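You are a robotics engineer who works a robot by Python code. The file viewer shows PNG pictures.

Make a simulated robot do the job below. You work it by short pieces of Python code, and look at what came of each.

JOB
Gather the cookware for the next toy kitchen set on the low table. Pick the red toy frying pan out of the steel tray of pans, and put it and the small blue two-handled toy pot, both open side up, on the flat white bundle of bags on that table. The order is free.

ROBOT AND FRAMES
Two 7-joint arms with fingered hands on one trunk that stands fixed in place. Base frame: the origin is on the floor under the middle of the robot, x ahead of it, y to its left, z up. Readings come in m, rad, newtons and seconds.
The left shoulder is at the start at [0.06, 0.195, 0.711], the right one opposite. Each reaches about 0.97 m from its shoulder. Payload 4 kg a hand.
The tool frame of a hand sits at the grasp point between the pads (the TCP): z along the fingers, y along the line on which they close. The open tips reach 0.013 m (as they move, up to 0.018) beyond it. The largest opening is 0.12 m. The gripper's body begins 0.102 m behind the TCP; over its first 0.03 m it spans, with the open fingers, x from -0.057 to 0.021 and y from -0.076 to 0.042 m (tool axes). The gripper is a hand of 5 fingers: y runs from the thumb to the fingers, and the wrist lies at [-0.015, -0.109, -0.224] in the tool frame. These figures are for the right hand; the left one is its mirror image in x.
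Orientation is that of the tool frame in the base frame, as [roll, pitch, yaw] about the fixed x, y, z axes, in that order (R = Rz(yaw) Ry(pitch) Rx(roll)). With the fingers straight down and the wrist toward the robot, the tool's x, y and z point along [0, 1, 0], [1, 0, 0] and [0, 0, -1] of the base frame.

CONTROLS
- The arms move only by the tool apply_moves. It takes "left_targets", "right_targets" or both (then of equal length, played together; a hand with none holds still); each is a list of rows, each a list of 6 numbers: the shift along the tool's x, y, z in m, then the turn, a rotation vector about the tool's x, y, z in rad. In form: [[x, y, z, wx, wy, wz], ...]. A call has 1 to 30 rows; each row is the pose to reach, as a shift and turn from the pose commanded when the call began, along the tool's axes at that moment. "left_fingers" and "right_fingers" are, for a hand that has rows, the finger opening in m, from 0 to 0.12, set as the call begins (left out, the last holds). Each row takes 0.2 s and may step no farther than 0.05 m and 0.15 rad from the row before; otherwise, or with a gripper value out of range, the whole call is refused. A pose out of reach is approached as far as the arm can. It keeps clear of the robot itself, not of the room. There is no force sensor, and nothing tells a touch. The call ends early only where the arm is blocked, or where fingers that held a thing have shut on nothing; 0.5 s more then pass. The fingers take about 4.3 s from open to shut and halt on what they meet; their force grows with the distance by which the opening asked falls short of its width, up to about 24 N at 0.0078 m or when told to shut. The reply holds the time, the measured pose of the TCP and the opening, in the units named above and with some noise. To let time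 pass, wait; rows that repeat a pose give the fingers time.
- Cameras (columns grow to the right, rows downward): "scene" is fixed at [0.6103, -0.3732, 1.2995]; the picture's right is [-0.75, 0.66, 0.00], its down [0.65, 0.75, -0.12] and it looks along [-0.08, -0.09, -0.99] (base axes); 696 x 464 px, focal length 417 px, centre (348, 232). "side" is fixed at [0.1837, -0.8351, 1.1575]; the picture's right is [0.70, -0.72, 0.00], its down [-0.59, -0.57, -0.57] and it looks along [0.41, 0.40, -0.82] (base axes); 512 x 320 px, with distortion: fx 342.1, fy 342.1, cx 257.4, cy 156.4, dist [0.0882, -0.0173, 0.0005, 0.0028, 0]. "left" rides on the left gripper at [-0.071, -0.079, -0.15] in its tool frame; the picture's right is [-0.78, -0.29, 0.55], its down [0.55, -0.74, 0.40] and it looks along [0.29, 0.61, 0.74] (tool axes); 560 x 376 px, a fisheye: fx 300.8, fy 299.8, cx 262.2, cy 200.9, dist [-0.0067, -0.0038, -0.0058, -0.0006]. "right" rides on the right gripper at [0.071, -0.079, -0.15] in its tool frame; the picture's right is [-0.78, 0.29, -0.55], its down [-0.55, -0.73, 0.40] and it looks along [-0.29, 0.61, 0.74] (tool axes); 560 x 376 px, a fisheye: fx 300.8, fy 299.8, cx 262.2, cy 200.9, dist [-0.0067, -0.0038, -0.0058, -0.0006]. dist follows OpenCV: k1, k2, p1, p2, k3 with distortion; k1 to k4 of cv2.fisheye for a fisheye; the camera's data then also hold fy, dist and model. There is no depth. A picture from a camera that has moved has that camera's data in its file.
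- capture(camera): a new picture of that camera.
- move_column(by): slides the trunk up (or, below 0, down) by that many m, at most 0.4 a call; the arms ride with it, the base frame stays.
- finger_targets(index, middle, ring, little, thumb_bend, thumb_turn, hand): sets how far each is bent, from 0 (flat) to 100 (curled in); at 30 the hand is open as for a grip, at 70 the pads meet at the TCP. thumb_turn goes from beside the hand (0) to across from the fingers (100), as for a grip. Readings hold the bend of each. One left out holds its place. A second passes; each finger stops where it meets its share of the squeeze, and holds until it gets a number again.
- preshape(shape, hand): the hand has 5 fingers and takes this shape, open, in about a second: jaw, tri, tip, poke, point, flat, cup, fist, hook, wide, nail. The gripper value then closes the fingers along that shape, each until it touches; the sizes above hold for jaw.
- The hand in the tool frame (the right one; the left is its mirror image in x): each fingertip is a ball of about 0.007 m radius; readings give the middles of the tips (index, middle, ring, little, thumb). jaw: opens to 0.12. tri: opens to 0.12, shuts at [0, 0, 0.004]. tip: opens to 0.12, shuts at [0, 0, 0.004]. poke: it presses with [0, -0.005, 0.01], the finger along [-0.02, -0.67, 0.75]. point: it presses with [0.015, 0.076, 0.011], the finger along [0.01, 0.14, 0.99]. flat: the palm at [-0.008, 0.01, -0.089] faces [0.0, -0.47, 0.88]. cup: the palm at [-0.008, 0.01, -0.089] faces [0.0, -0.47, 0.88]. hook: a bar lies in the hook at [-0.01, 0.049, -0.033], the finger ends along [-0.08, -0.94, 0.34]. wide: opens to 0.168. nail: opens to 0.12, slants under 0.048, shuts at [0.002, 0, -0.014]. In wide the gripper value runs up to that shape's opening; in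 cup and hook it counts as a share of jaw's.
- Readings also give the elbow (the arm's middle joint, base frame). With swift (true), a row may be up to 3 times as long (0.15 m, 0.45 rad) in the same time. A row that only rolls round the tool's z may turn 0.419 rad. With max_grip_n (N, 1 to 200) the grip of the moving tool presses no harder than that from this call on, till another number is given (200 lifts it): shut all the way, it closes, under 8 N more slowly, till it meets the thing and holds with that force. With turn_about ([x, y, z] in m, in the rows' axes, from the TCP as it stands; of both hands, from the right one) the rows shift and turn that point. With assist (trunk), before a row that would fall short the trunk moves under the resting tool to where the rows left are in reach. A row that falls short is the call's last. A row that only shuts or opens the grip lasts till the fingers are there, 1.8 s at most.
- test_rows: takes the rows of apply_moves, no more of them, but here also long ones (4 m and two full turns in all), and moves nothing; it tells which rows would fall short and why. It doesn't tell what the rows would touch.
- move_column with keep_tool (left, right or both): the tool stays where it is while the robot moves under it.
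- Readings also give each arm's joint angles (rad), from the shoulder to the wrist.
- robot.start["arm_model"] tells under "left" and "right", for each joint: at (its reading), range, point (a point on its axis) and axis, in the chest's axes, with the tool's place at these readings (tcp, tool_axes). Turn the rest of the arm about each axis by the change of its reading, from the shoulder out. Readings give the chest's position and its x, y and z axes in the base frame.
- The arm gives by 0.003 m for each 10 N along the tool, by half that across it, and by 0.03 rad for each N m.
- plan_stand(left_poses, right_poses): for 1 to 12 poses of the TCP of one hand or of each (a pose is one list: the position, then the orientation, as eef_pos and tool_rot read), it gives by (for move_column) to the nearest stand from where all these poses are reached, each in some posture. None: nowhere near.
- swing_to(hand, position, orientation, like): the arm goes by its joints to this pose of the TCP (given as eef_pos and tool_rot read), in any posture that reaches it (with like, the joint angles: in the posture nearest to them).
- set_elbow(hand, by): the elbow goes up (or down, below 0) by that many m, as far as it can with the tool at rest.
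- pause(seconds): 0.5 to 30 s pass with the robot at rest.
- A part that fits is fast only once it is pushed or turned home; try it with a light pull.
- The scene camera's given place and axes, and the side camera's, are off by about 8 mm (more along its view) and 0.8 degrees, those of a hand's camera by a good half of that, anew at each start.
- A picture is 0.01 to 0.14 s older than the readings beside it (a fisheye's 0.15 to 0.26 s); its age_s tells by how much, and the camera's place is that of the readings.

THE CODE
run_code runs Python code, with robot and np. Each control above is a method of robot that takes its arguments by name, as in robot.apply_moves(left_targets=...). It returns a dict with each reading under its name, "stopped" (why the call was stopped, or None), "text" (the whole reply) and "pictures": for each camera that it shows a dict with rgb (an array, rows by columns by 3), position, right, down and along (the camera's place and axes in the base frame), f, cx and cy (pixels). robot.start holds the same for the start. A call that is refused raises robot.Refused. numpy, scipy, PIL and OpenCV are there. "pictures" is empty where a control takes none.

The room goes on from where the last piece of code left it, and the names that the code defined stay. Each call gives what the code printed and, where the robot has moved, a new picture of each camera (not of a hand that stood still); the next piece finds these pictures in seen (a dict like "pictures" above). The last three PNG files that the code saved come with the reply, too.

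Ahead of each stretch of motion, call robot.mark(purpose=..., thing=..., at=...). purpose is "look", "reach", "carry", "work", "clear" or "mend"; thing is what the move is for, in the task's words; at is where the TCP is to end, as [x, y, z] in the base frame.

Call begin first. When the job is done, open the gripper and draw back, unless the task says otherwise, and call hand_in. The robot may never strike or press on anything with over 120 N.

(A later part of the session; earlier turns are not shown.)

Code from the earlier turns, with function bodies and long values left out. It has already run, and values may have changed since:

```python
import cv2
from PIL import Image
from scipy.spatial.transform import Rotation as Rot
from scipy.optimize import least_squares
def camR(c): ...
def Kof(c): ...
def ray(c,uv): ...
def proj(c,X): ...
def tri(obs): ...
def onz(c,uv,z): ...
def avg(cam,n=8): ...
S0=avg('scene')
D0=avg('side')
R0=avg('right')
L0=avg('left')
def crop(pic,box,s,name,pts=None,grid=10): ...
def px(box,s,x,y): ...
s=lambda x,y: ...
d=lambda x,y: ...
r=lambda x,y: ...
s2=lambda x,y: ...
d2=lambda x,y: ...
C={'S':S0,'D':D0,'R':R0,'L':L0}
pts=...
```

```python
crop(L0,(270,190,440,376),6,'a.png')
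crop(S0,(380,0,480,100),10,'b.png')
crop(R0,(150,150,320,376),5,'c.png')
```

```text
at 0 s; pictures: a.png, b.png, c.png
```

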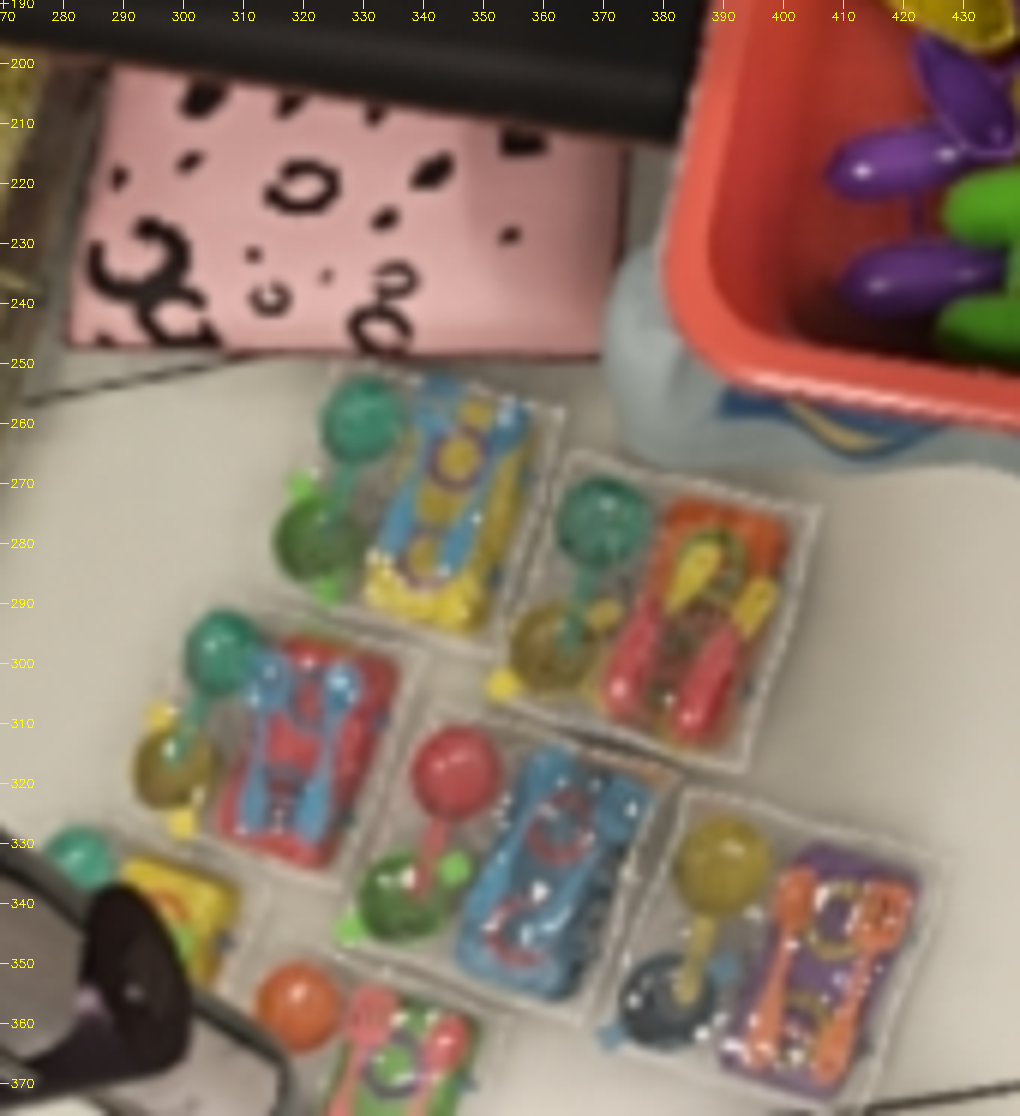

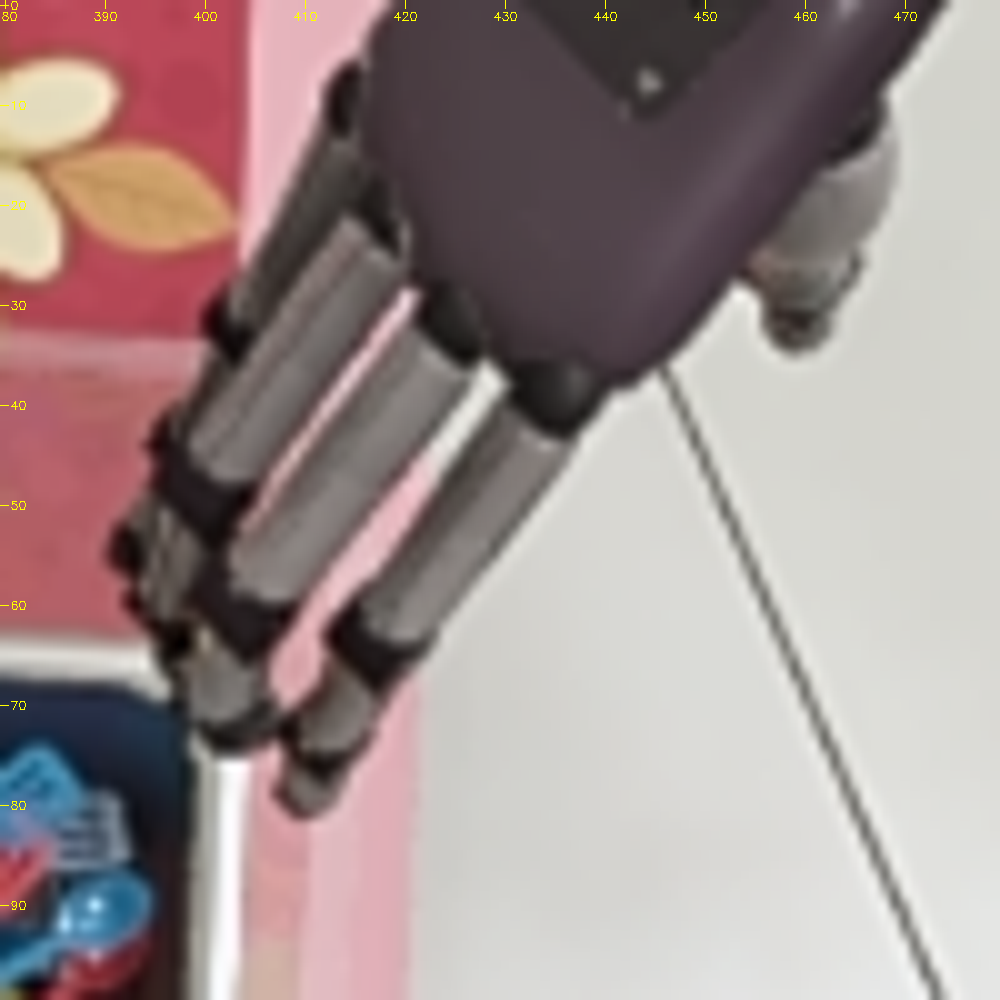

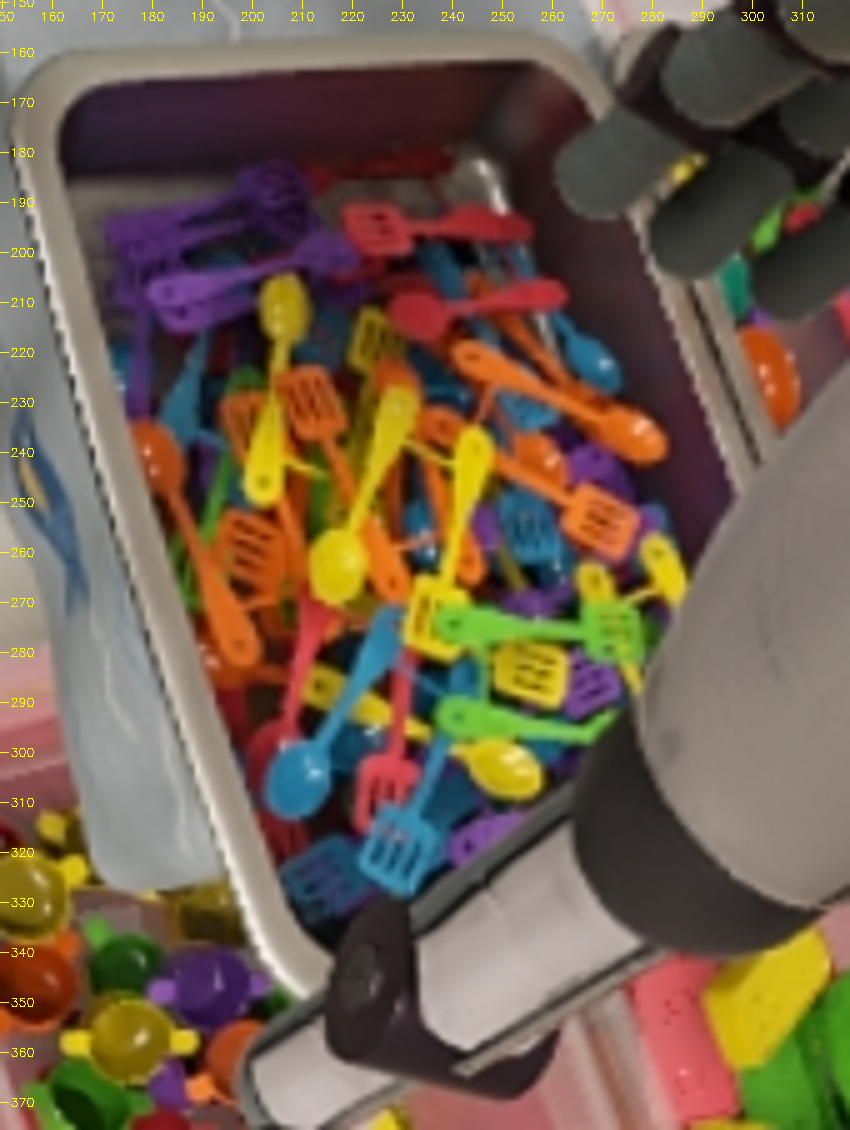

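```python
s3=lambda x,y:px((330,300),7,x,y); d3=lambda x,y:px((130,85),10,x,y); r3=lambda x,y:px((0,15),9,x,y); l3=lambda x,y:px((270,190),6,x,y)
r4=lambda x,y:px((150,150),5,x,y); s1=lambda x,y:px((190,40),5,x,y); d1=lambda x,y:px((210,165),5,x,y); s4=lambda x,y:px((380,0),10,x,y)
pts.update({
'kred':{'S':s3(606,651),'D':d3(667,473),'R':r3(545,409),'L':l3(456,773)},
'kyel':{'S':s3(626,365),'D':d3(636,697),'R':r3(525,652),'L':l3(723,865)},
'kor':{'S':s3(879,735),'D':d3(403,426),'R':r3(251,375),'L':l3(299,1007)},
'kgh':{'S':s3(786,708),'D':d3(496,433),'R':r3(353,372),'L':l3(349,929)},
'kyh':{'S':s3(514,627),'D':d3(757,479),'R':r3(652,409),'L':l3(503,685)},
'kteal':{'S':s3(284,863),'R':r3(885,254),'L':l3(362,419)},
'kteal2':{'S':s3(556,949),'D':d3(727,264),'R':r3(604,207),'L':l3(224,653)},
'dot1':{'S':s3(81,739),'L':l3(511,236)},
'dot2':{'S':s3(80,888),'L':l3(385,219)},
'ysp':{'S':s1(876,527),'D':d1(133,468),'R':r4(284,307)},
'ysp2':{'S':s1(923,358),'D':d1(86,637),'R':r4(338,565)},
'osp':{'S':s1(677,369),'D':d1(341,601),'R':r4(634,435)},
'rsp':{'S':s1(791,494),'D':d1(217,487),'R':r4(420,315)},
'bsp':{'S':s1(1002,256),'R':r4(299,779)},
'yspat':{'S':s1(824,260),'D':d1(196,747),'R':r4(531,674)},
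})
st=robot.start
def pose(rd,h='right'): return np.array(rd[h+'_eef_pos']),Rot.from_euler('xyz',rd[h+'_tool_rot']).as_matrix()
p0,Rm0=pose(st)
tips=p0+np.array(st['right_fingertips'])@Rm0.T
print(proj(R0,tips),[r4(596,178),r4(693,237),r4(790,282),r4(283,1092)])
print(proj(S0,tips),s4(305,789),s4(797,322))
pl,Rl=pose(st,'left'); tl=pl+np.array(st['left_fingertips'])@Rl.T
print(proj(S0,tl),s3(1047,488))
known=[('R',tips[0],r4(596,178),1.),('R',tips[1],r4(693,237),1.),('R',tips[2],r4(790,282),1.),('R',tips[4],r4(283,1092),1.5),('S',tips[0],s4(305,789),1.),('S',tips[4],s4(797,322),1.),('S',tl[4],s3(1047,488),1.)]
def adj(c,x):
    c=dict(c);M=camR(c);c['position']=c['position']+M@x[:3];M=M@Rot.from_rotvec(x[3:]).as_matrix()
    c['right'],c['down'],c['along']=M.T;return c
def BA(C,pts,known,grp,flat=[],small=[]):
    G=sorted(set(grp.values()));names=list(pts)
    X0=np.array([tri([(C[c],uv) for c,uv in pts[k].items()])[0] for k in names])
    ng=len(G)*6; ns=len(small)*6
    def cams(x):
        o={}
        for c in C:
            y=x[G.index(grp[c])*6:][:6].copy()
            if c in small: y+=x[ng+small.index(c)*6:][:6]
            o[c]=adj(C[c],y)
        return o
    idx={c:[i for i,k in enumerate(names) if c in pts[k]] for c in C}
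    uv={c:np.array([pts[names[i]][c] for i in idx[c]]) for c in C}
    def f(x):
        cs=cams(x);X=x[ng+ns:].reshape(-1,3);res=[]
        for i,g in enumerate(G):
            w=1 if g in 'SD' else .55
            res+=list(x[i*6:i*6+6]/(w*np.array([.005,.005,.008,.008,.008,.008])))
        for i in range(len(small)): res+=list(x[ng+i*6:][:6]/np.array([.0005]*3+[.0015]*3))
        for c in C:
            if idx[c]: res+=list(((proj(cs[c],X[idx[c]])-uv[c])/.4).ravel())
        for c,Xk,u,sg in known: res+=list((proj(cs[c],Xk)[0]-u)/sg)
        if flat:
            z=np.array([X[names.index(k),2] for k in flat]);res+=list((z-z.mean())/.0005)
        return np.array(res)
    so=least_squares(f,np.r_[np.zeros(ng+ns),X0.ravel()],loss='soft_l1',x_scale=.01)
    print('rms',np.sqrt(np.mean(so.fun**2)));print(dict(zip(G,so.x[:ng].reshape(-1,6).round(4).tolist())))
    return cams(so.x),dict(zip(names,so.x[ng+ns:].reshape(-1,3))),dict(zip(G,so.x[:ng].reshape(-1,6)))
CA,XA,OFF=BA(C,pts,known,{k:k for k in C},['eye','fin','wig'])
for k in XA: print(k,XA[k].round(4),[np.round(proj(CA[c],XA[k])[0]-u,1).tolist() for c,u in pts[k].items()])
```

```text
[[275.66152267 185.47518618]
 [292.876554   197.90218162]
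 [312.89247991 206.83079183]
 [344.61343444 208.01317989]
 [219.22753693 370.85586269]] [array([268.7, 185.1]), array([288.1, 196.9]), array([307.5, 205.9]), array([206.1, 367.9])]
[[410.85206283  76.02705909]
 [405.39282504  69.50317712]
 [399.22823656  62.57873381]
 [394.32538842  51.59770477]
 [460.76079611  29.35386519]] [410.   78.4] [459.2  31.7]
[[413.39924117 418.1621895 ]
 [420.49162366 426.07546482]
 [427.7785498  435.54205941]
 [435.10465019 448.0949803 ]
 [474.62948687 366.53612314]] [479.07142857 369.21428571]
rms 0.4407445240509156
{'D': [0.0005, -0.003, -0.0034, 0.0015, 0.0044, -0.0059], 'L': [-0.0008, -0.0008, -0.0021, 0.0009, -0.0013, 0.0017], 'R': [0.0047, 0.0002, -0.0006, -0.0031, 0.0006, -0.0055], 'S': [-0.0015, -0.0019, 0.0058, 0.0044, 0.0008, 0.0107]}
eye [ 0.5917 -0.5804  0.2812] [[-0.0, 0.1], [-0.1, -0.1], [0.1, 0.1]]
fin [ 0.5857 -0.6046  0.2811] [[0.1, -0.1], [-0.0, -0.1], [0.1, -0.1]]
h1 [ 0.4632 -0.4983  0.3021] [[0.1, 0.0], [0.0, -0.1], [0.0, 0.1]]
h2 [ 0.5073 -0.5234  0.303 ] [[-0.1, -0.1], [-0.0, -0.0], [-0.1, -0.0]]
b1 [ 0.6514 -0.5775  0.2845] [[-0.1, -0.2], [0.1, 0.0], [-0.3, -0.1]]
b2 [ 0.7776 -0.6921  0.2824] [[0.0, 0.2], [-0.1, -0.1], [0.3, 0.3]]
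wig [ 0.4581 -0.5408  0.2813] [[-0.4, -0.1], [0.0, 0.0], [-0.3, 0.0]]
red [ 0.5298 -0.7895  0.2969] [[-0.1, -0.0], [-0.1, 0.0]]
redtip [ 0.4915 -0.8272  0.2976] [[0.1, 0.0], [0.1, -0.0]]
greentip [ 0.5105 -0.7603  0.2978] [[0.0, 0.0], [0.0, -0.0]]
yeltip [ 0.5679 -0.7734  0.2986] [[0.1, 0.0], [0.1, -0.0]]
yel2tip [ 0.508  -0.8406  0.3062] [[-0.2, -0.0], [-0.2, 0.0]]
orange [ 0.4466 -0.7743  0.3037] [[-0.0, -0.0], [-0.0, 0.0]]
purtip [ 0.4973 -0.7661  0.2965] [[-0.0, -0.0], [-0.0, 0.0]]
teal [ 0.4796 -0.7434  0.2965] [[0.2, 0.0], [0.2, -0.0]]
kred [ 0.6718 -0.0052  0.0166] [[0.1, -0.0], [0.1, -0.0], [-0.0, 0.0], [-0.0, -0.1]]
kyel [ 0.5866 -0.0861  0.0158] [[-0.3, -0.0], [-0.1, 0.1], [-0.3, -0.1], [0.0, -0.0]]
kor [0.6098 0.0954 0.0161] [[-0.2, -0.0], [0.2, -0.1], [-0.1, -0.0], [-0.1, 0.2]]
kgh [0.6312 0.0595 0.0231] [[-0.0, 0.0], [-0.2, -0.0], [-0.0, 0.0], [0.0, -0.1]]
kyh [ 0.6937 -0.0395  0.023 ] [[0.2, 0.1], [0.0, -0.0], [0.1, 0.1], [0.1, -0.0]]
kteal [ 0.8309 -0.0314  0.0134] [[-0.0, 0.0], [0.1, 0.0], [-0.0, 0.1]]
kteal2 [0.7683 0.0686 0.0146] [[0.1, -0.2], [0.1, 0.2], [-0.0, -0.0], [-0.4, -0.1]]
dot1 [ 0.8571 -0.1292  0.0353] [[0.0, 0.1], [0.1, -0.0]]
dot2 [ 0.896  -0.0856  0.0367] [[0.1, 0.1], [0.2, -0.0]]
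ysp [ 0.3558 -0.6008  0.3076] [[-0.0, 0.2], [-0.2, -0.0], [0.1, 0.1]]
ysp2 [ 0.2847 -0.646   0.3214] [[0.1, -0.0], [0.2, -0.1], [-0.0, 0.1]]
osp [ 0.3786 -0.7204  0.3233] [[0.2, 0.2], [0.1, 0.0], [0.1, 0.0]]
rsp [ 0.3772 -0.6393  0.3143] [[-0.0, 0.1], [-0.1, -0.0], [0.1, 0.0]]
bsp [ 0.2223 -0.6587  0.3251] [[-0.1, -0.2], [-0.1, -0.1]]
yspat [ 0.287  -0.7154  0.3199] [[0.2, 0.2], [-0.0, 0.5], [0.1, -0.2]]
at 0 s; pictures: none, as the robot has not moved
```

```python
def ortho(c,z,x0,x1,y0,y1,res=.0005,step=.05):
    xs=np.arange(x1,x0,-res);ys=np.arange(y1,y0,-res)
    X,Y=np.meshgrid(xs,ys,indexing='ij')
    uv=proj(c,np.stack([X.ravel(),Y.ravel(),np.full(X.size,z)],1)).astype(np.float32)
    im=cv2.remap(c['rgb'],uv[:,0].reshape(X.shape),uv[:,1].reshape(X.shape),cv2.INTER_CUBIC)
    for x in np.arange(np.ceil(x0/step)*step,x1,step):
        v=int((x1-x)/res);cv2.putText(im,'%.2f'%x,(0,v),0,.4,(255,255,0),1)
        for y in np.arange(np.ceil(y0/step)*step,y1,step):
            u=int((y1-y)/res);cv2.drawMarker(im,(u,v),(255,255,255),0,6,1)
    for y in np.arange(np.ceil(y0/step)*step,y1,step):
        cv2.putText(im,'%.2f'%y,(int((y1-y)/res)-20,12),0,.4,(255,255,0),1)
    return im
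ims=[]
for z in [.33,.345,.36]:
    a=ortho(CA['S'],z,.25,.72,-1.02,-.55,.001);b=ortho(CA['D'],z,.25,.72,-1.02,-.55,.001)
    ims.append((a//2+b//2))
Image.fromarray(np.hstack(ims)).save('a.png')
Image.fromarray(ortho(CA['S'],.297,.25,.85,-1.05,-.4,.0006)).save('b.png')
Image.fromarray(np.hstack([ortho(CA[k],.297,.44,.62,-.88,-.7,.00025,.02) for k in 'SD'])).save('c.png')
```

```text
at 0 s; pictures: a.png, b.png, c.png
```

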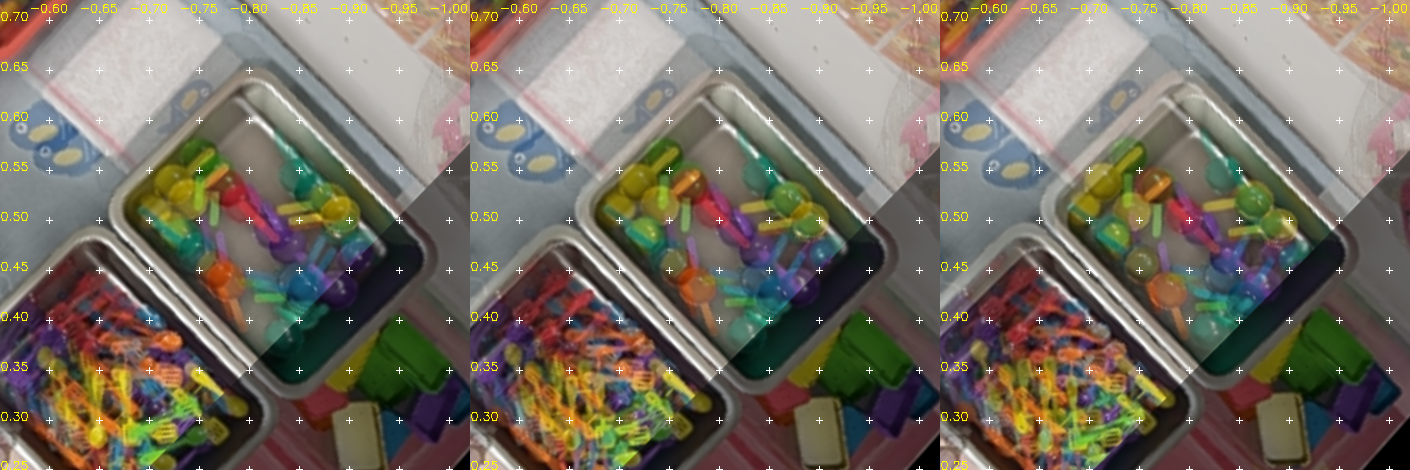

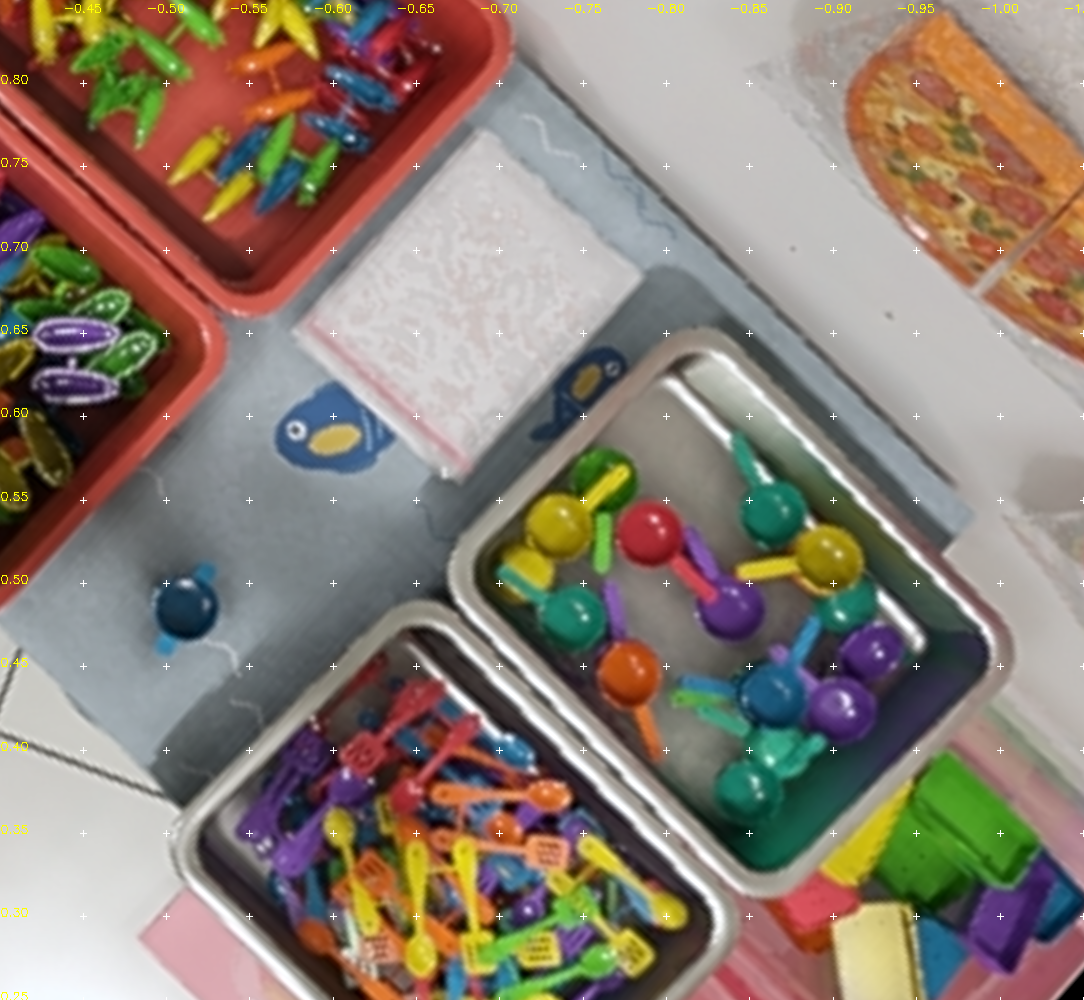

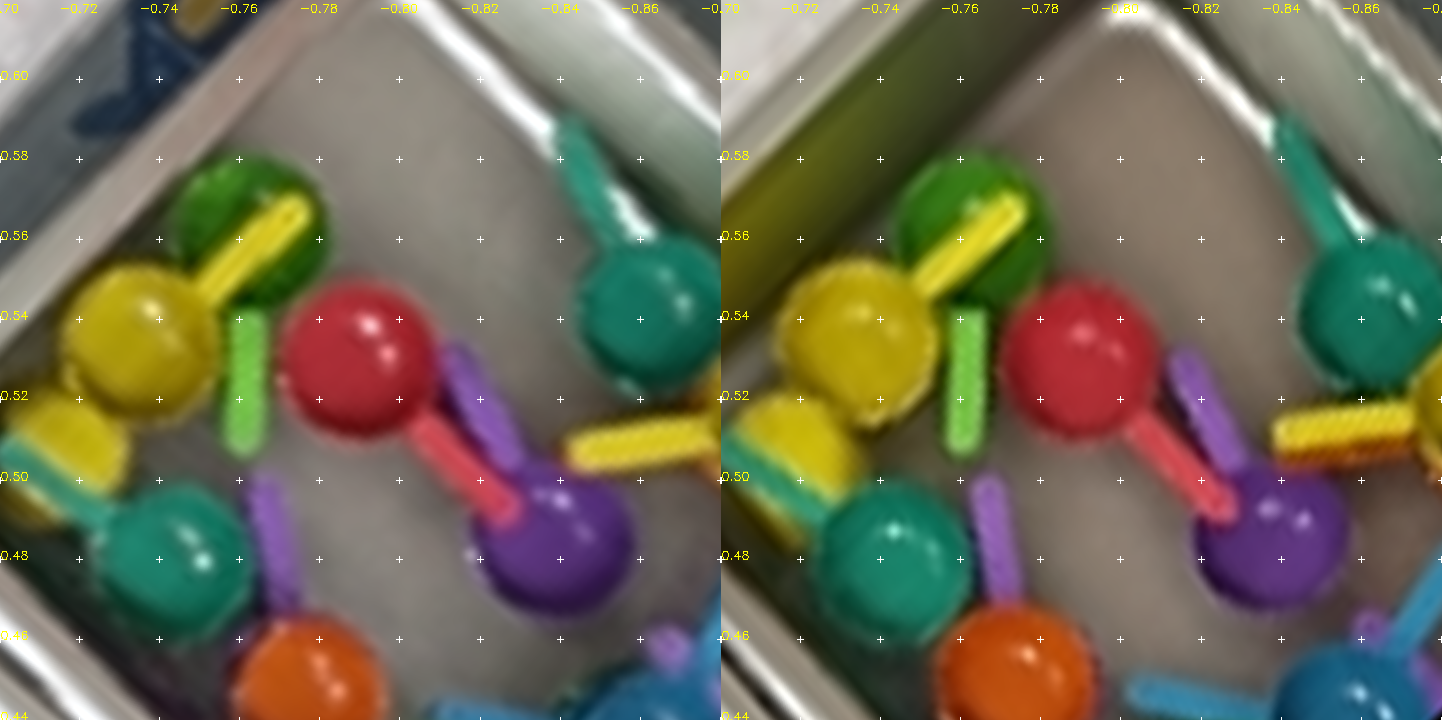

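```python
def Rt(th,lean=0,side=0):
    t=np.radians(th);y=np.array([np.cos(t),np.sin(t),0]);z=np.array([0,0,-1.]);x=np.cross(y,z)
    return np.array([x,y,z]).T@Rot.from_rotvec(np.radians([-lean,side,0])).as_matrix()
def P6(p,R): return list(map(float,p))+list(map(float,Rot.from_matrix(R).as_euler('xyz')))
cor=np.array([onz(CA['S'],s(*q),.285) for q in [(487,442),(69,436),(87,112),(500,112)]]);print(cor.round(4))
bc=cor.mean(0);bu=cor[1]+cor[2]-cor[0]-cor[3];bv=cor[0]+cor[1]-cor[2]-cor[3]
print(bc,np.linalg.norm(bu)/2,np.linalg.norm(bv)/2,np.degrees(np.arctan2(bu[1],bu[0])))
bu/=np.linalg.norm(bu);bv/=np.linalg.norm(bv)
for nm,p,R in [('pan',[.53,-.79,.294],Rt(-15)),('panl',[.53,-.79,.294],Rt(-15,3)),('panup',[.53,-.79,.39],Rt(-15,3)),('pot',[.485,-.511,.297],Rt(20)),('pot',[.485,-.511,.297],Rt(60)),('pot',[.485,-.511,.297],Rt(-90)),('pot',[.485,-.511,.297],Rt(-120)),
  ('c',bc+[0,0,.012],Rt(-40,3)),('c+',bc+.02*bu+[0,0,.012],Rt(-40,3)),('c+4',bc+.04*bu+[0,0,.012],Rt(-40,3)),('c-',bc-.04*bu+[0,0,.012],Rt(-40,3)),('c-0',bc-.04*bu+[0,0,.012],Rt(0,3))]:
    print(nm,robot.plan_stand(right_poses=[P6(p,R)])['text'])
```

```text
[[ 0.6516 -0.5769  0.285 ]
 [ 0.777  -0.6917  0.285 ]
 [ 0.6858 -0.7912  0.285 ]
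 [ 0.5583 -0.6777  0.285 ]]
[ 0.66816175 -0.68439458  0.285     ] 0.17035204424015038 0.136150140312334 -42.08238151891688
pan by: None
panl by: -0.1
panup by: -0.1
pot by: 0.0
pot by: -0.1
pot by: 0.0
pot by: 0.0
c by: -0.1
c+ by: None
c+4 by: None
c- by: -0.1
c-0 by: -0.1
at 0 s; pictures: scene, side
```

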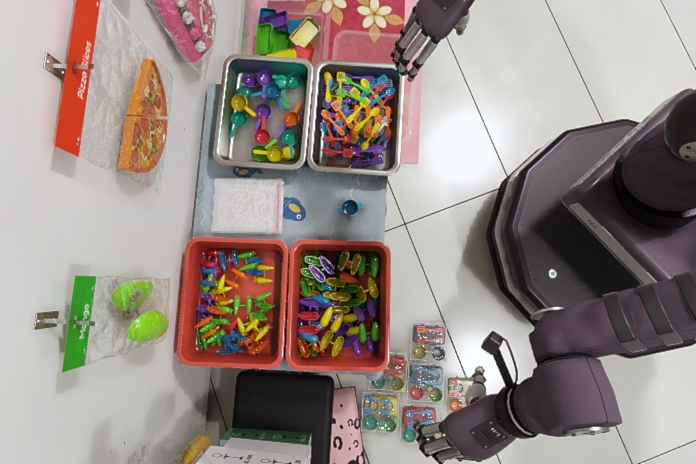

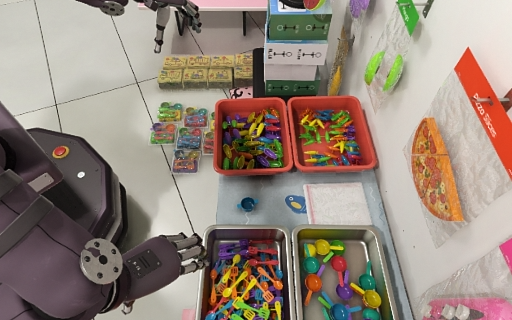

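```python
AM=st['arm_model']['right'];q0=np.array(AM['at']);QP=np.array(AM['point']);QA=np.array(AM['axis']);QR=np.array(AM['range'])
ch0=np.array(st['chest position']);CH=np.array(st['chest axes']).T
def fk(q,dz=0):
    R=np.eye(3);t=np.zeros(3);J=[]
    for i in range(7):
        J.append(R@QP[i]+t)
        Ri=Rot.from_rotvec(QA[i]*(q[i]-q0[i])).as_matrix()
        t=R@(QP[i]-Ri@QP[i])+t;R=R@Ri
    w=lambda p:CH@p+ch0+[0,0,dz]
    return w(R@AM['tcp']+t),CH@R@np.array(AM['tool_axes']).T,[w(j) for j in J]
def ik(p,R,dz,qi=q0):
    def f(q):
        a,B,_=fk(q,dz);return np.r_[(a-p)*100,Rot.from_matrix(B@R.T).as_rotvec()*30,(q-qi)*.03]
    so=least_squares(f,np.clip(qi,QR[:,0]+.01,QR[:,1]-.01),bounds=(QR[:,0],QR[:,1]));return so.x,np.linalg.norm(so.fun[:6])
print(fk(q0)[0])
for dz in [-.1,-.125]:
  for nm,p,R in [('pan',[.53,-.79,.294],Rt(-15)),('panl',[.53,-.79,.294],Rt(-15,3)),('panup',[.53,-.79,.39],Rt(-15,3)),('pot30',[.485,-.511,.297],Rt(30)),('pot45',[.485,-.511,.297],Rt(45)),('pot60',[.485,-.511,.297],Rt(60)),('pot-90',[.485,-.511,.297],Rt(-90)),
  ('c',bc+[0,0,.012],Rt(-40,3)),('c+',bc+.02*bu+[0,0,.012],Rt(-40,3)),('c+ l8',bc+.02*bu+[0,0,.012],Rt(-40,8)),('c-',bc-.04*bu+[0,0,.012],Rt(-40,3)),('c-0',bc-.04*bu+[0,0,.012],Rt(0,3)),('c-15',bc-.04*bu+[0,0,.012],Rt(-15,3)),('c-70',bc-.02*bu+[0,0,.012],Rt(-70,3))]:
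    q,e=ik(np.array(p),R,dz);print(dz,nm,q.round(2),round(e,3),fk(q,dz)[2][3].round(3))
# red bin rim
for nm,a,b in [('x',(287,244),(292,171))]: pass
ims=[]
for z in [.34,.36,.38]:
    a=ortho(CA['S'],z,.4,.95,-.72,-.2,.0012);b=ortho(CA['D'],z,.4,.95,-.72,-.2,.0012)
    ims.append((a//2+b//2))
Image.fromarray(np.hstack(ims)).save('a.png')
```

```text
[ 0.19217093 -0.59483284  0.54423848]
-0.1 pan [ 0.88  1.09 -0.16  0.59  0.5   0.74 -0.99] 0.0 [ 0.265 -0.48   0.646]
-0.1 panl [ 0.89  1.05 -0.14  0.66  0.58  0.69 -1.09] 0.0 [ 0.258 -0.484  0.657]
-0.1 panup [ 0.84  0.88 -0.18  0.73  0.54  0.76 -1.  ] 0.0 [ 0.251 -0.472  0.718]
-0.1 pot30 [ 0.79  0.62  0.04  1.61  0.64  0.61 -1.86] 0.0 [ 0.226 -0.441  0.802]
-0.1 pot45 [ 0.79  0.67  0.06  1.51  0.51  0.79 -1.94] 0.0 [ 0.235 -0.446  0.788]
-0.1 pot60 [ 0.78  0.73  0.08  1.4   0.39  0.96 -2.04] 0.0 [ 0.247 -0.448  0.772]
-0.1 pot-90 [ 0.52  0.64  0.01  1.73  1.68 -0.83 -0.97] 0.0 [ 0.268 -0.396  0.812]
-0.1 c [ 1.    1.13  0.62  0.73  2.02 -0.53 -2.78] 0.0 [ 0.258 -0.487  0.632]
-0.1 c+ [ 0.96  1.23  0.67  0.54  2.07 -0.59 -2.92] 0.001 [ 0.275 -0.475  0.604]
-0.1 c+ l8 [ 0.99  1.16  0.62  0.7   1.97 -0.45 -2.74] 0.0 [ 0.262 -0.485  0.624]
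-0.1 c- [ 1.02  0.98  0.51  1.    1.94 -0.44 -2.55] 0.0 [ 0.239 -0.491  0.68 ]
-0.1 c-0 [ 0.67  1.03 -0.14  0.79  0.57  0.65 -1.16] 0.0 [ 0.308 -0.436  0.682]
-0.1 c-15 [ 0.54  0.99 -0.32  0.94  0.67  0.44 -0.96] 0.0 [ 0.321 -0.412  0.706]
-0.1 c-70 [ 0.77  1.06  0.29  0.78  1.84 -0.75 -1.94] 0.0 [ 0.299 -0.448  0.668]
-0.125 pan [ 0.86  1.03 -0.17  0.62  0.5   0.75 -0.98] 0.0 [ 0.264 -0.478  0.639]
-0.125 panl [ 0.88  1.   -0.15  0.69  0.58  0.7  -1.07] 0.0 [ 0.257 -0.481  0.65 ]
-0.125 panup [ 0.82  0.84 -0.19  0.73  0.52  0.79 -0.97] 0.0 [ 0.249 -0.468  0.705]
-0.125 pot30 [ 0.77  0.57  0.04  1.62  0.61  0.63 -1.81] 0.0 [ 0.218 -0.433  0.793]
-0.125 pot45 [ 0.78  0.62  0.06  1.52  0.49  0.81 -1.91] 0.0 [ 0.227 -0.439  0.778]
-0.125 pot60 [ 0.77  0.68  0.08  1.42  0.38  0.99 -2.02] 0.0 [ 0.24  -0.442  0.762]
-0.125 pot-90 [ 0.53  0.59  0.03  1.74  1.71 -0.85 -1.02] 0.0 [ 0.255 -0.394  0.802]
-0.125 c [ 1.    1.09  0.62  0.76  2.04 -0.56 -2.78] 0.0 [ 0.255 -0.487  0.624]
-0.125 c+ [ 0.96  1.18  0.67  0.58  2.08 -0.61 -2.91] 0.0 [ 0.271 -0.478  0.596]
-0.125 c+ l8 [ 0.99  1.11  0.62  0.73  1.99 -0.47 -2.74] 0.0 [ 0.258 -0.486  0.616]
-0.125 c- [ 1.02  0.94  0.53  1.03  1.97 -0.46 -2.57] 0.0 [ 0.234 -0.49   0.67 ]
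-0.125 c-0 [ 0.65  0.98 -0.15  0.82  0.56  0.66 -1.14] 0.0 [ 0.305 -0.433  0.674]
-0.125 c-15 [ 0.52  0.94 -0.34  0.97  0.65  0.46 -0.93] 0.0 [ 0.318 -0.408  0.698]
-0.125 c-70 [ 0.77  1.01  0.29  0.81  1.87 -0.77 -1.96] 0.0 [ 0.295 -0.448  0.659]
at 0 s; pictures: a.png
```

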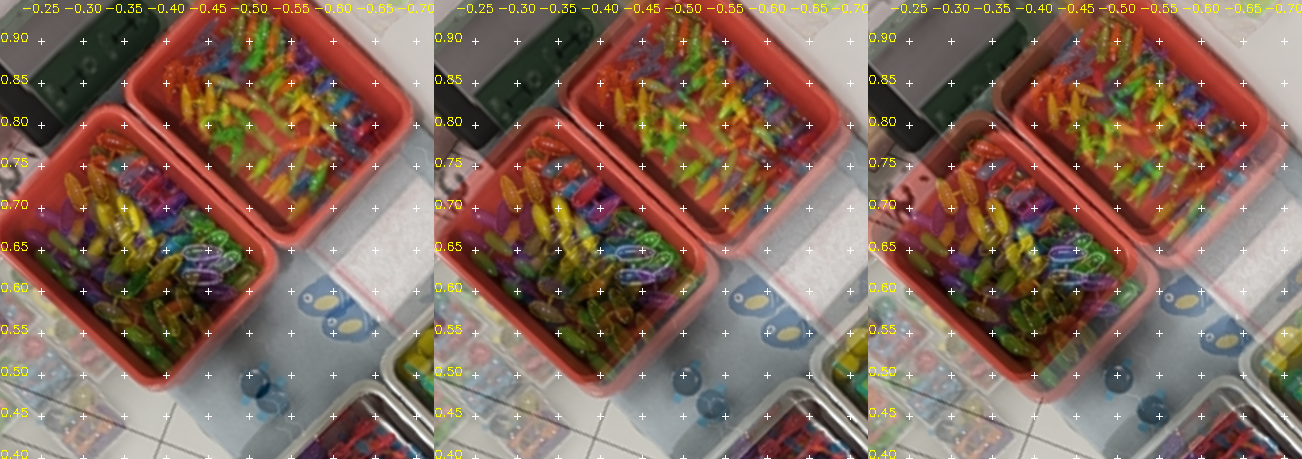

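```python
robot.mark(purpose='reach',thing='small blue two-handled toy pot',at=[.485,-.511,.297])
rd=robot.preshape(shape='tri',hand='right');print(rd['text'])
rd=robot.move_column(by=-.11);print(rd['text'])
S1=avg('scene',4);D1=avg('side',4);R1=avg('right',6)
crop(D1,(90,190,250,320),7,'a.png')
crop(R1,(0,0,560,376),2,'b.png',grid=50)
```

```text
t: 0.9
left_eef_pos: [0.6092, -0.1244, 0.5742]
left_tool_rot: [-3.141, -0.001, 1.572]
left_width: 0.1196
left_shape: jaw
left_bend: [30.0, 30.0, 30.0, 30.0, 30.0, 97.0]
left_fingertips: [[-0.0062, 0.0672, 0.0045], [0.0111, 0.0668, 0.0049], [0.0282, 0.0673, -0.0004], [0.0435, 0.0698, -0.0178], [-0.0007, -0.0672, 0.0022]]
left_joint angles: [-1.272, 1.066, -0.805, 1.644, -0.028, 0.38, 0.792]
left_elbow: [0.1779, -0.0366, 0.953]
right_eef_pos: [0.1935, -0.5961, 0.5449]
right_tool_rot: [-3.14, -0.002, 1.571]
right_width: 0.1198
right_shape: tri
right_bend: [30.0, 30.0, 92.0, 93.0, 30.0, 97.0]
right_fingertips: [[0.0089, 0.067, 0.0047], [-0.009, 0.0675, 0.0059], [-0.0239, -0.0108, -0.059], [-0.0378, -0.0116, -0.0669], [0.0003, -0.0673, 0.0006]]
right_joint angles: [1.283, 0.035, -0.101, 1.962, 0.803, 0.855, -1.957]
right_elbow: [0.0714, -0.363, 1.0223]
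trunk travel left (down, up): [-0.133, 0.457]
chest position: [-0.0005, -0.0012, 0.7099]
chest axes: [[1.0, 0.0, -0.0009], [0.0, 1.0, 0.002], [0.0009, -0.002, 1.0]]
t: 2.8
left_eef_pos: [0.6095, -0.123, 0.4659]
left_tool_rot: [-3.141, -0.001, 1.572]
left_width: 0.1196
left_shape: jaw
left_bend: [30.0, 30.0, 30.0, 30.0, 30.0, 97.0]
left_fingertips: [[-0.0062, 0.0672, 0.0045], [0.0111, 0.0668, 0.0049], [0.0282, 0.0673, -0.0004], [0.0435, 0.0698, -0.0178], [-0.0007, -0.0672, 0.0022]]
left_joint angles: [-1.272, 1.066, -0.806, 1.644, -0.026, 0.38, 0.791]
left_elbow: [0.1771, -0.0358, 0.842]
right_eef_pos: [0.194, -0.5955, 0.4344]
right_tool_rot: [-3.14, -0.002, 1.571]
right_width: 0.1197
right_shape: tri
right_bend: [30.0, 30.0, 95.0, 96.0, 30.0, 97.0]
right_fingertips: [[0.0089, 0.067, 0.0047], [-0.009, 0.0675, 0.0059], [-0.0229, -0.0116, -0.066], [-0.0375, -0.0107, -0.0736], [0.0003, -0.0673, 0.0006]]
right_joint angles: [1.312, 0.035, -0.07, 1.96, 0.799, 0.855, -1.955]
right_elbow: [0.0696, -0.3622, 0.9149]
trunk travel left (down, up): [-0.023, 0.567]
chest position: [0.0002, -0.0014, 0.6016]
chest axes: [[1.0, 0.0, -0.0009], [0.0, 1.0, 0.002], [0.0009, -0.002, 1.0]]
at 3 s; pictures: scene, right, left, side, a.png, b.png
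```

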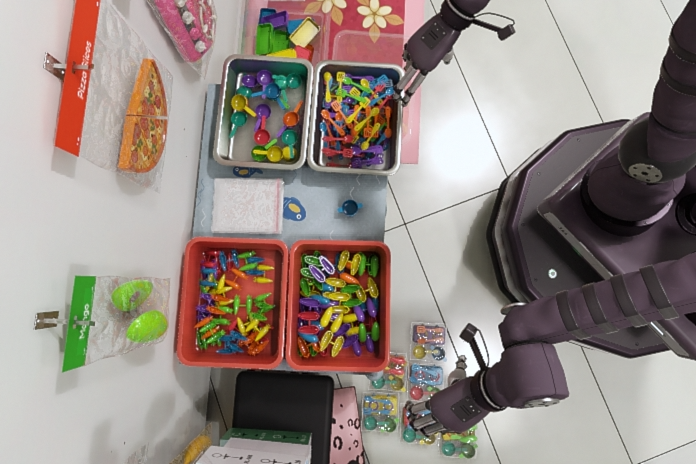

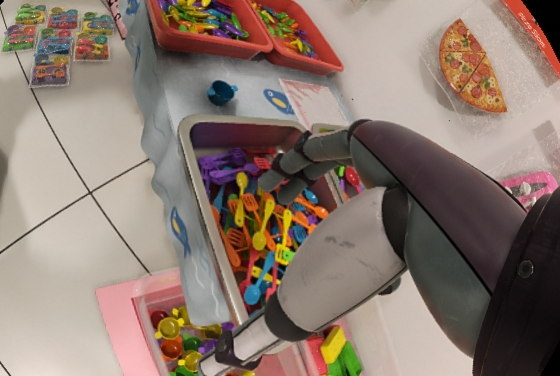

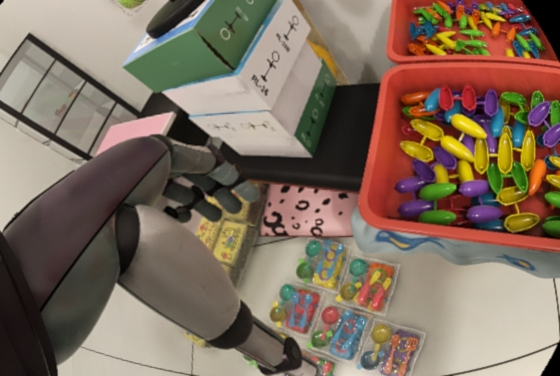

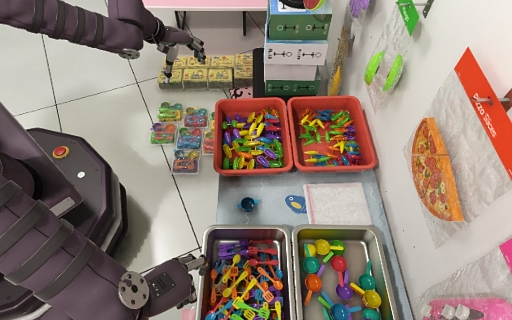

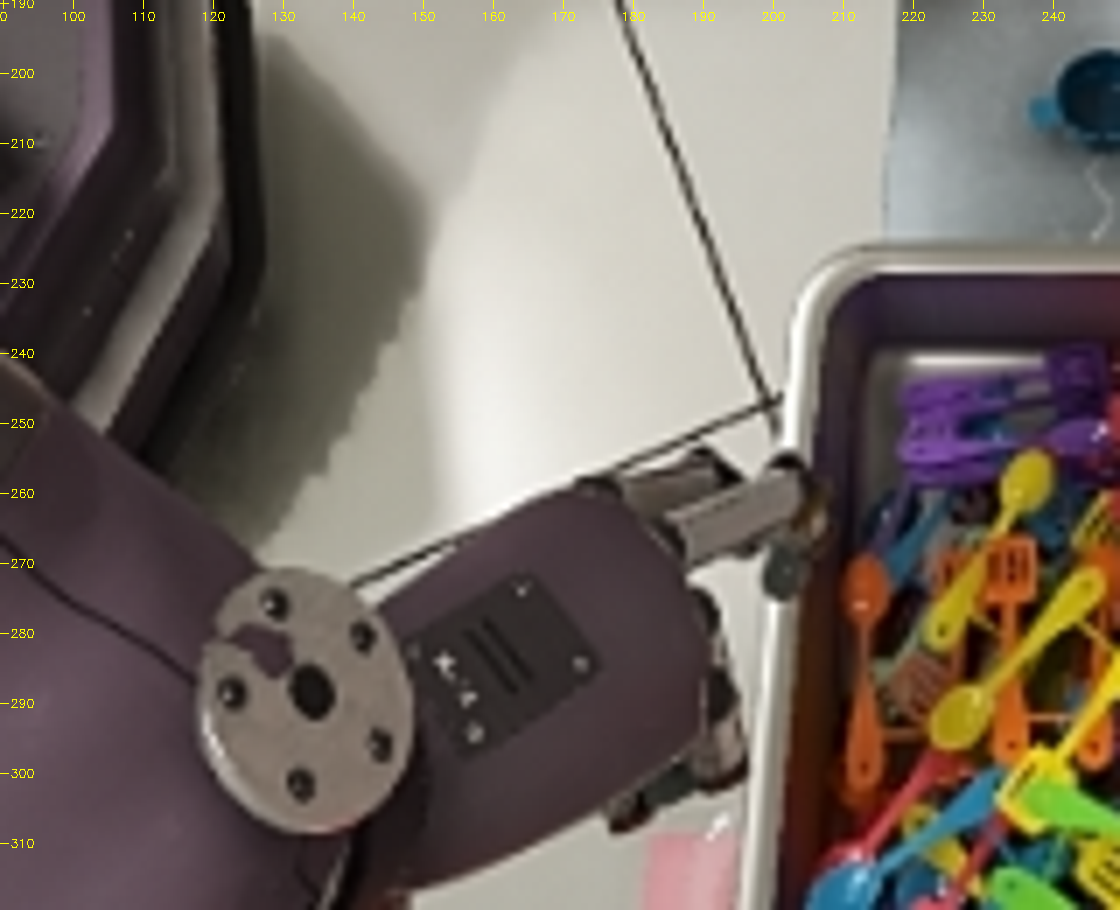

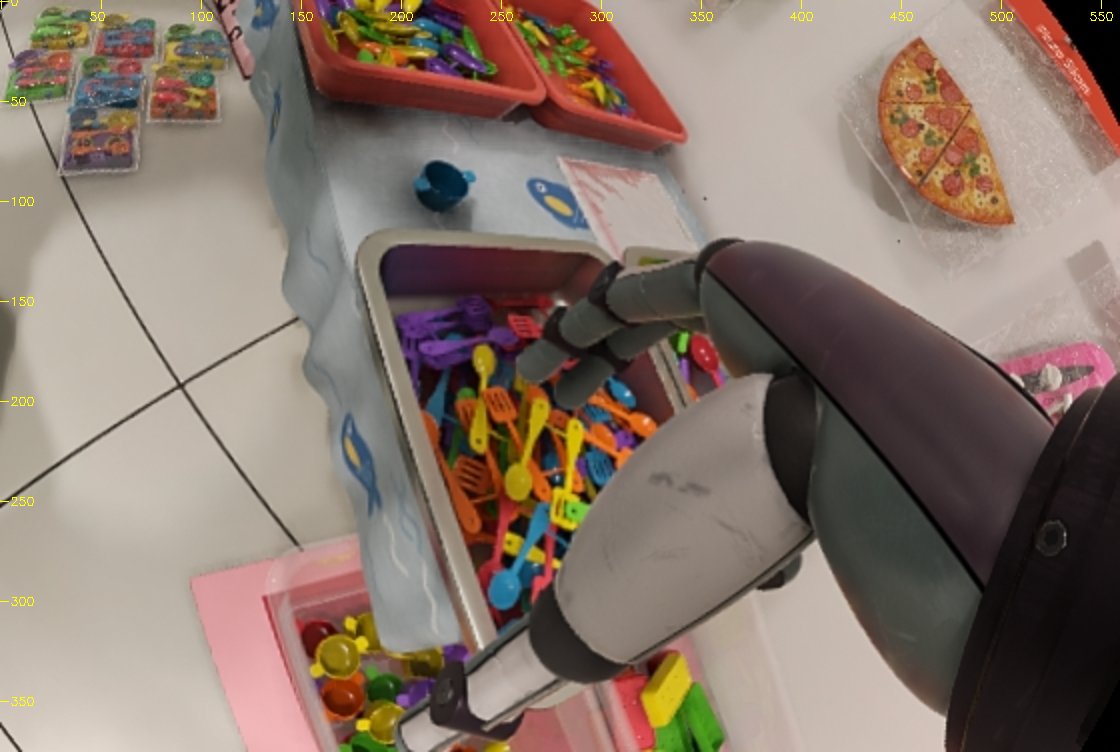

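```python
def foot(im,p,th,x1,y1,res,col):
    R=Rt(th)
    for poly in [[(.019,.066),(-.019,.066),(-.019,.046),(-.058,.046),(-.058,-.02),(-.015,-.02),(-.015,-.058),(.017,-.058)]]:
        Q=np.array([np.array(p)+R@[a,b,0] for a,b in poly]);cv2.polylines(im,[np.int32(np.stack([(y1-Q[:,1])/res,(x1-Q[:,0])/res],1))],True,col,1)
im=ortho(CA['S'],.342,.35,.82,-1.,-.38,.0005)
foot(im,[.485,-.511,0],30,.82,-.38,.0005,(0,255,0));foot(im,[.485,-.511,0],-85,.82,-.38,.0005,(255,0,255));foot(im,[.53,-.79,0],-15,.82,-.38,.0005,(0,255,255))
Image.fromarray(im).save('a.png')
crop(R1,(195,65,255,120),16,'b.png')
crop(R1,(270,65,375,200),8,'c.png')
```

```text
at 3 s; pictures: a.png, b.png, c.png
```

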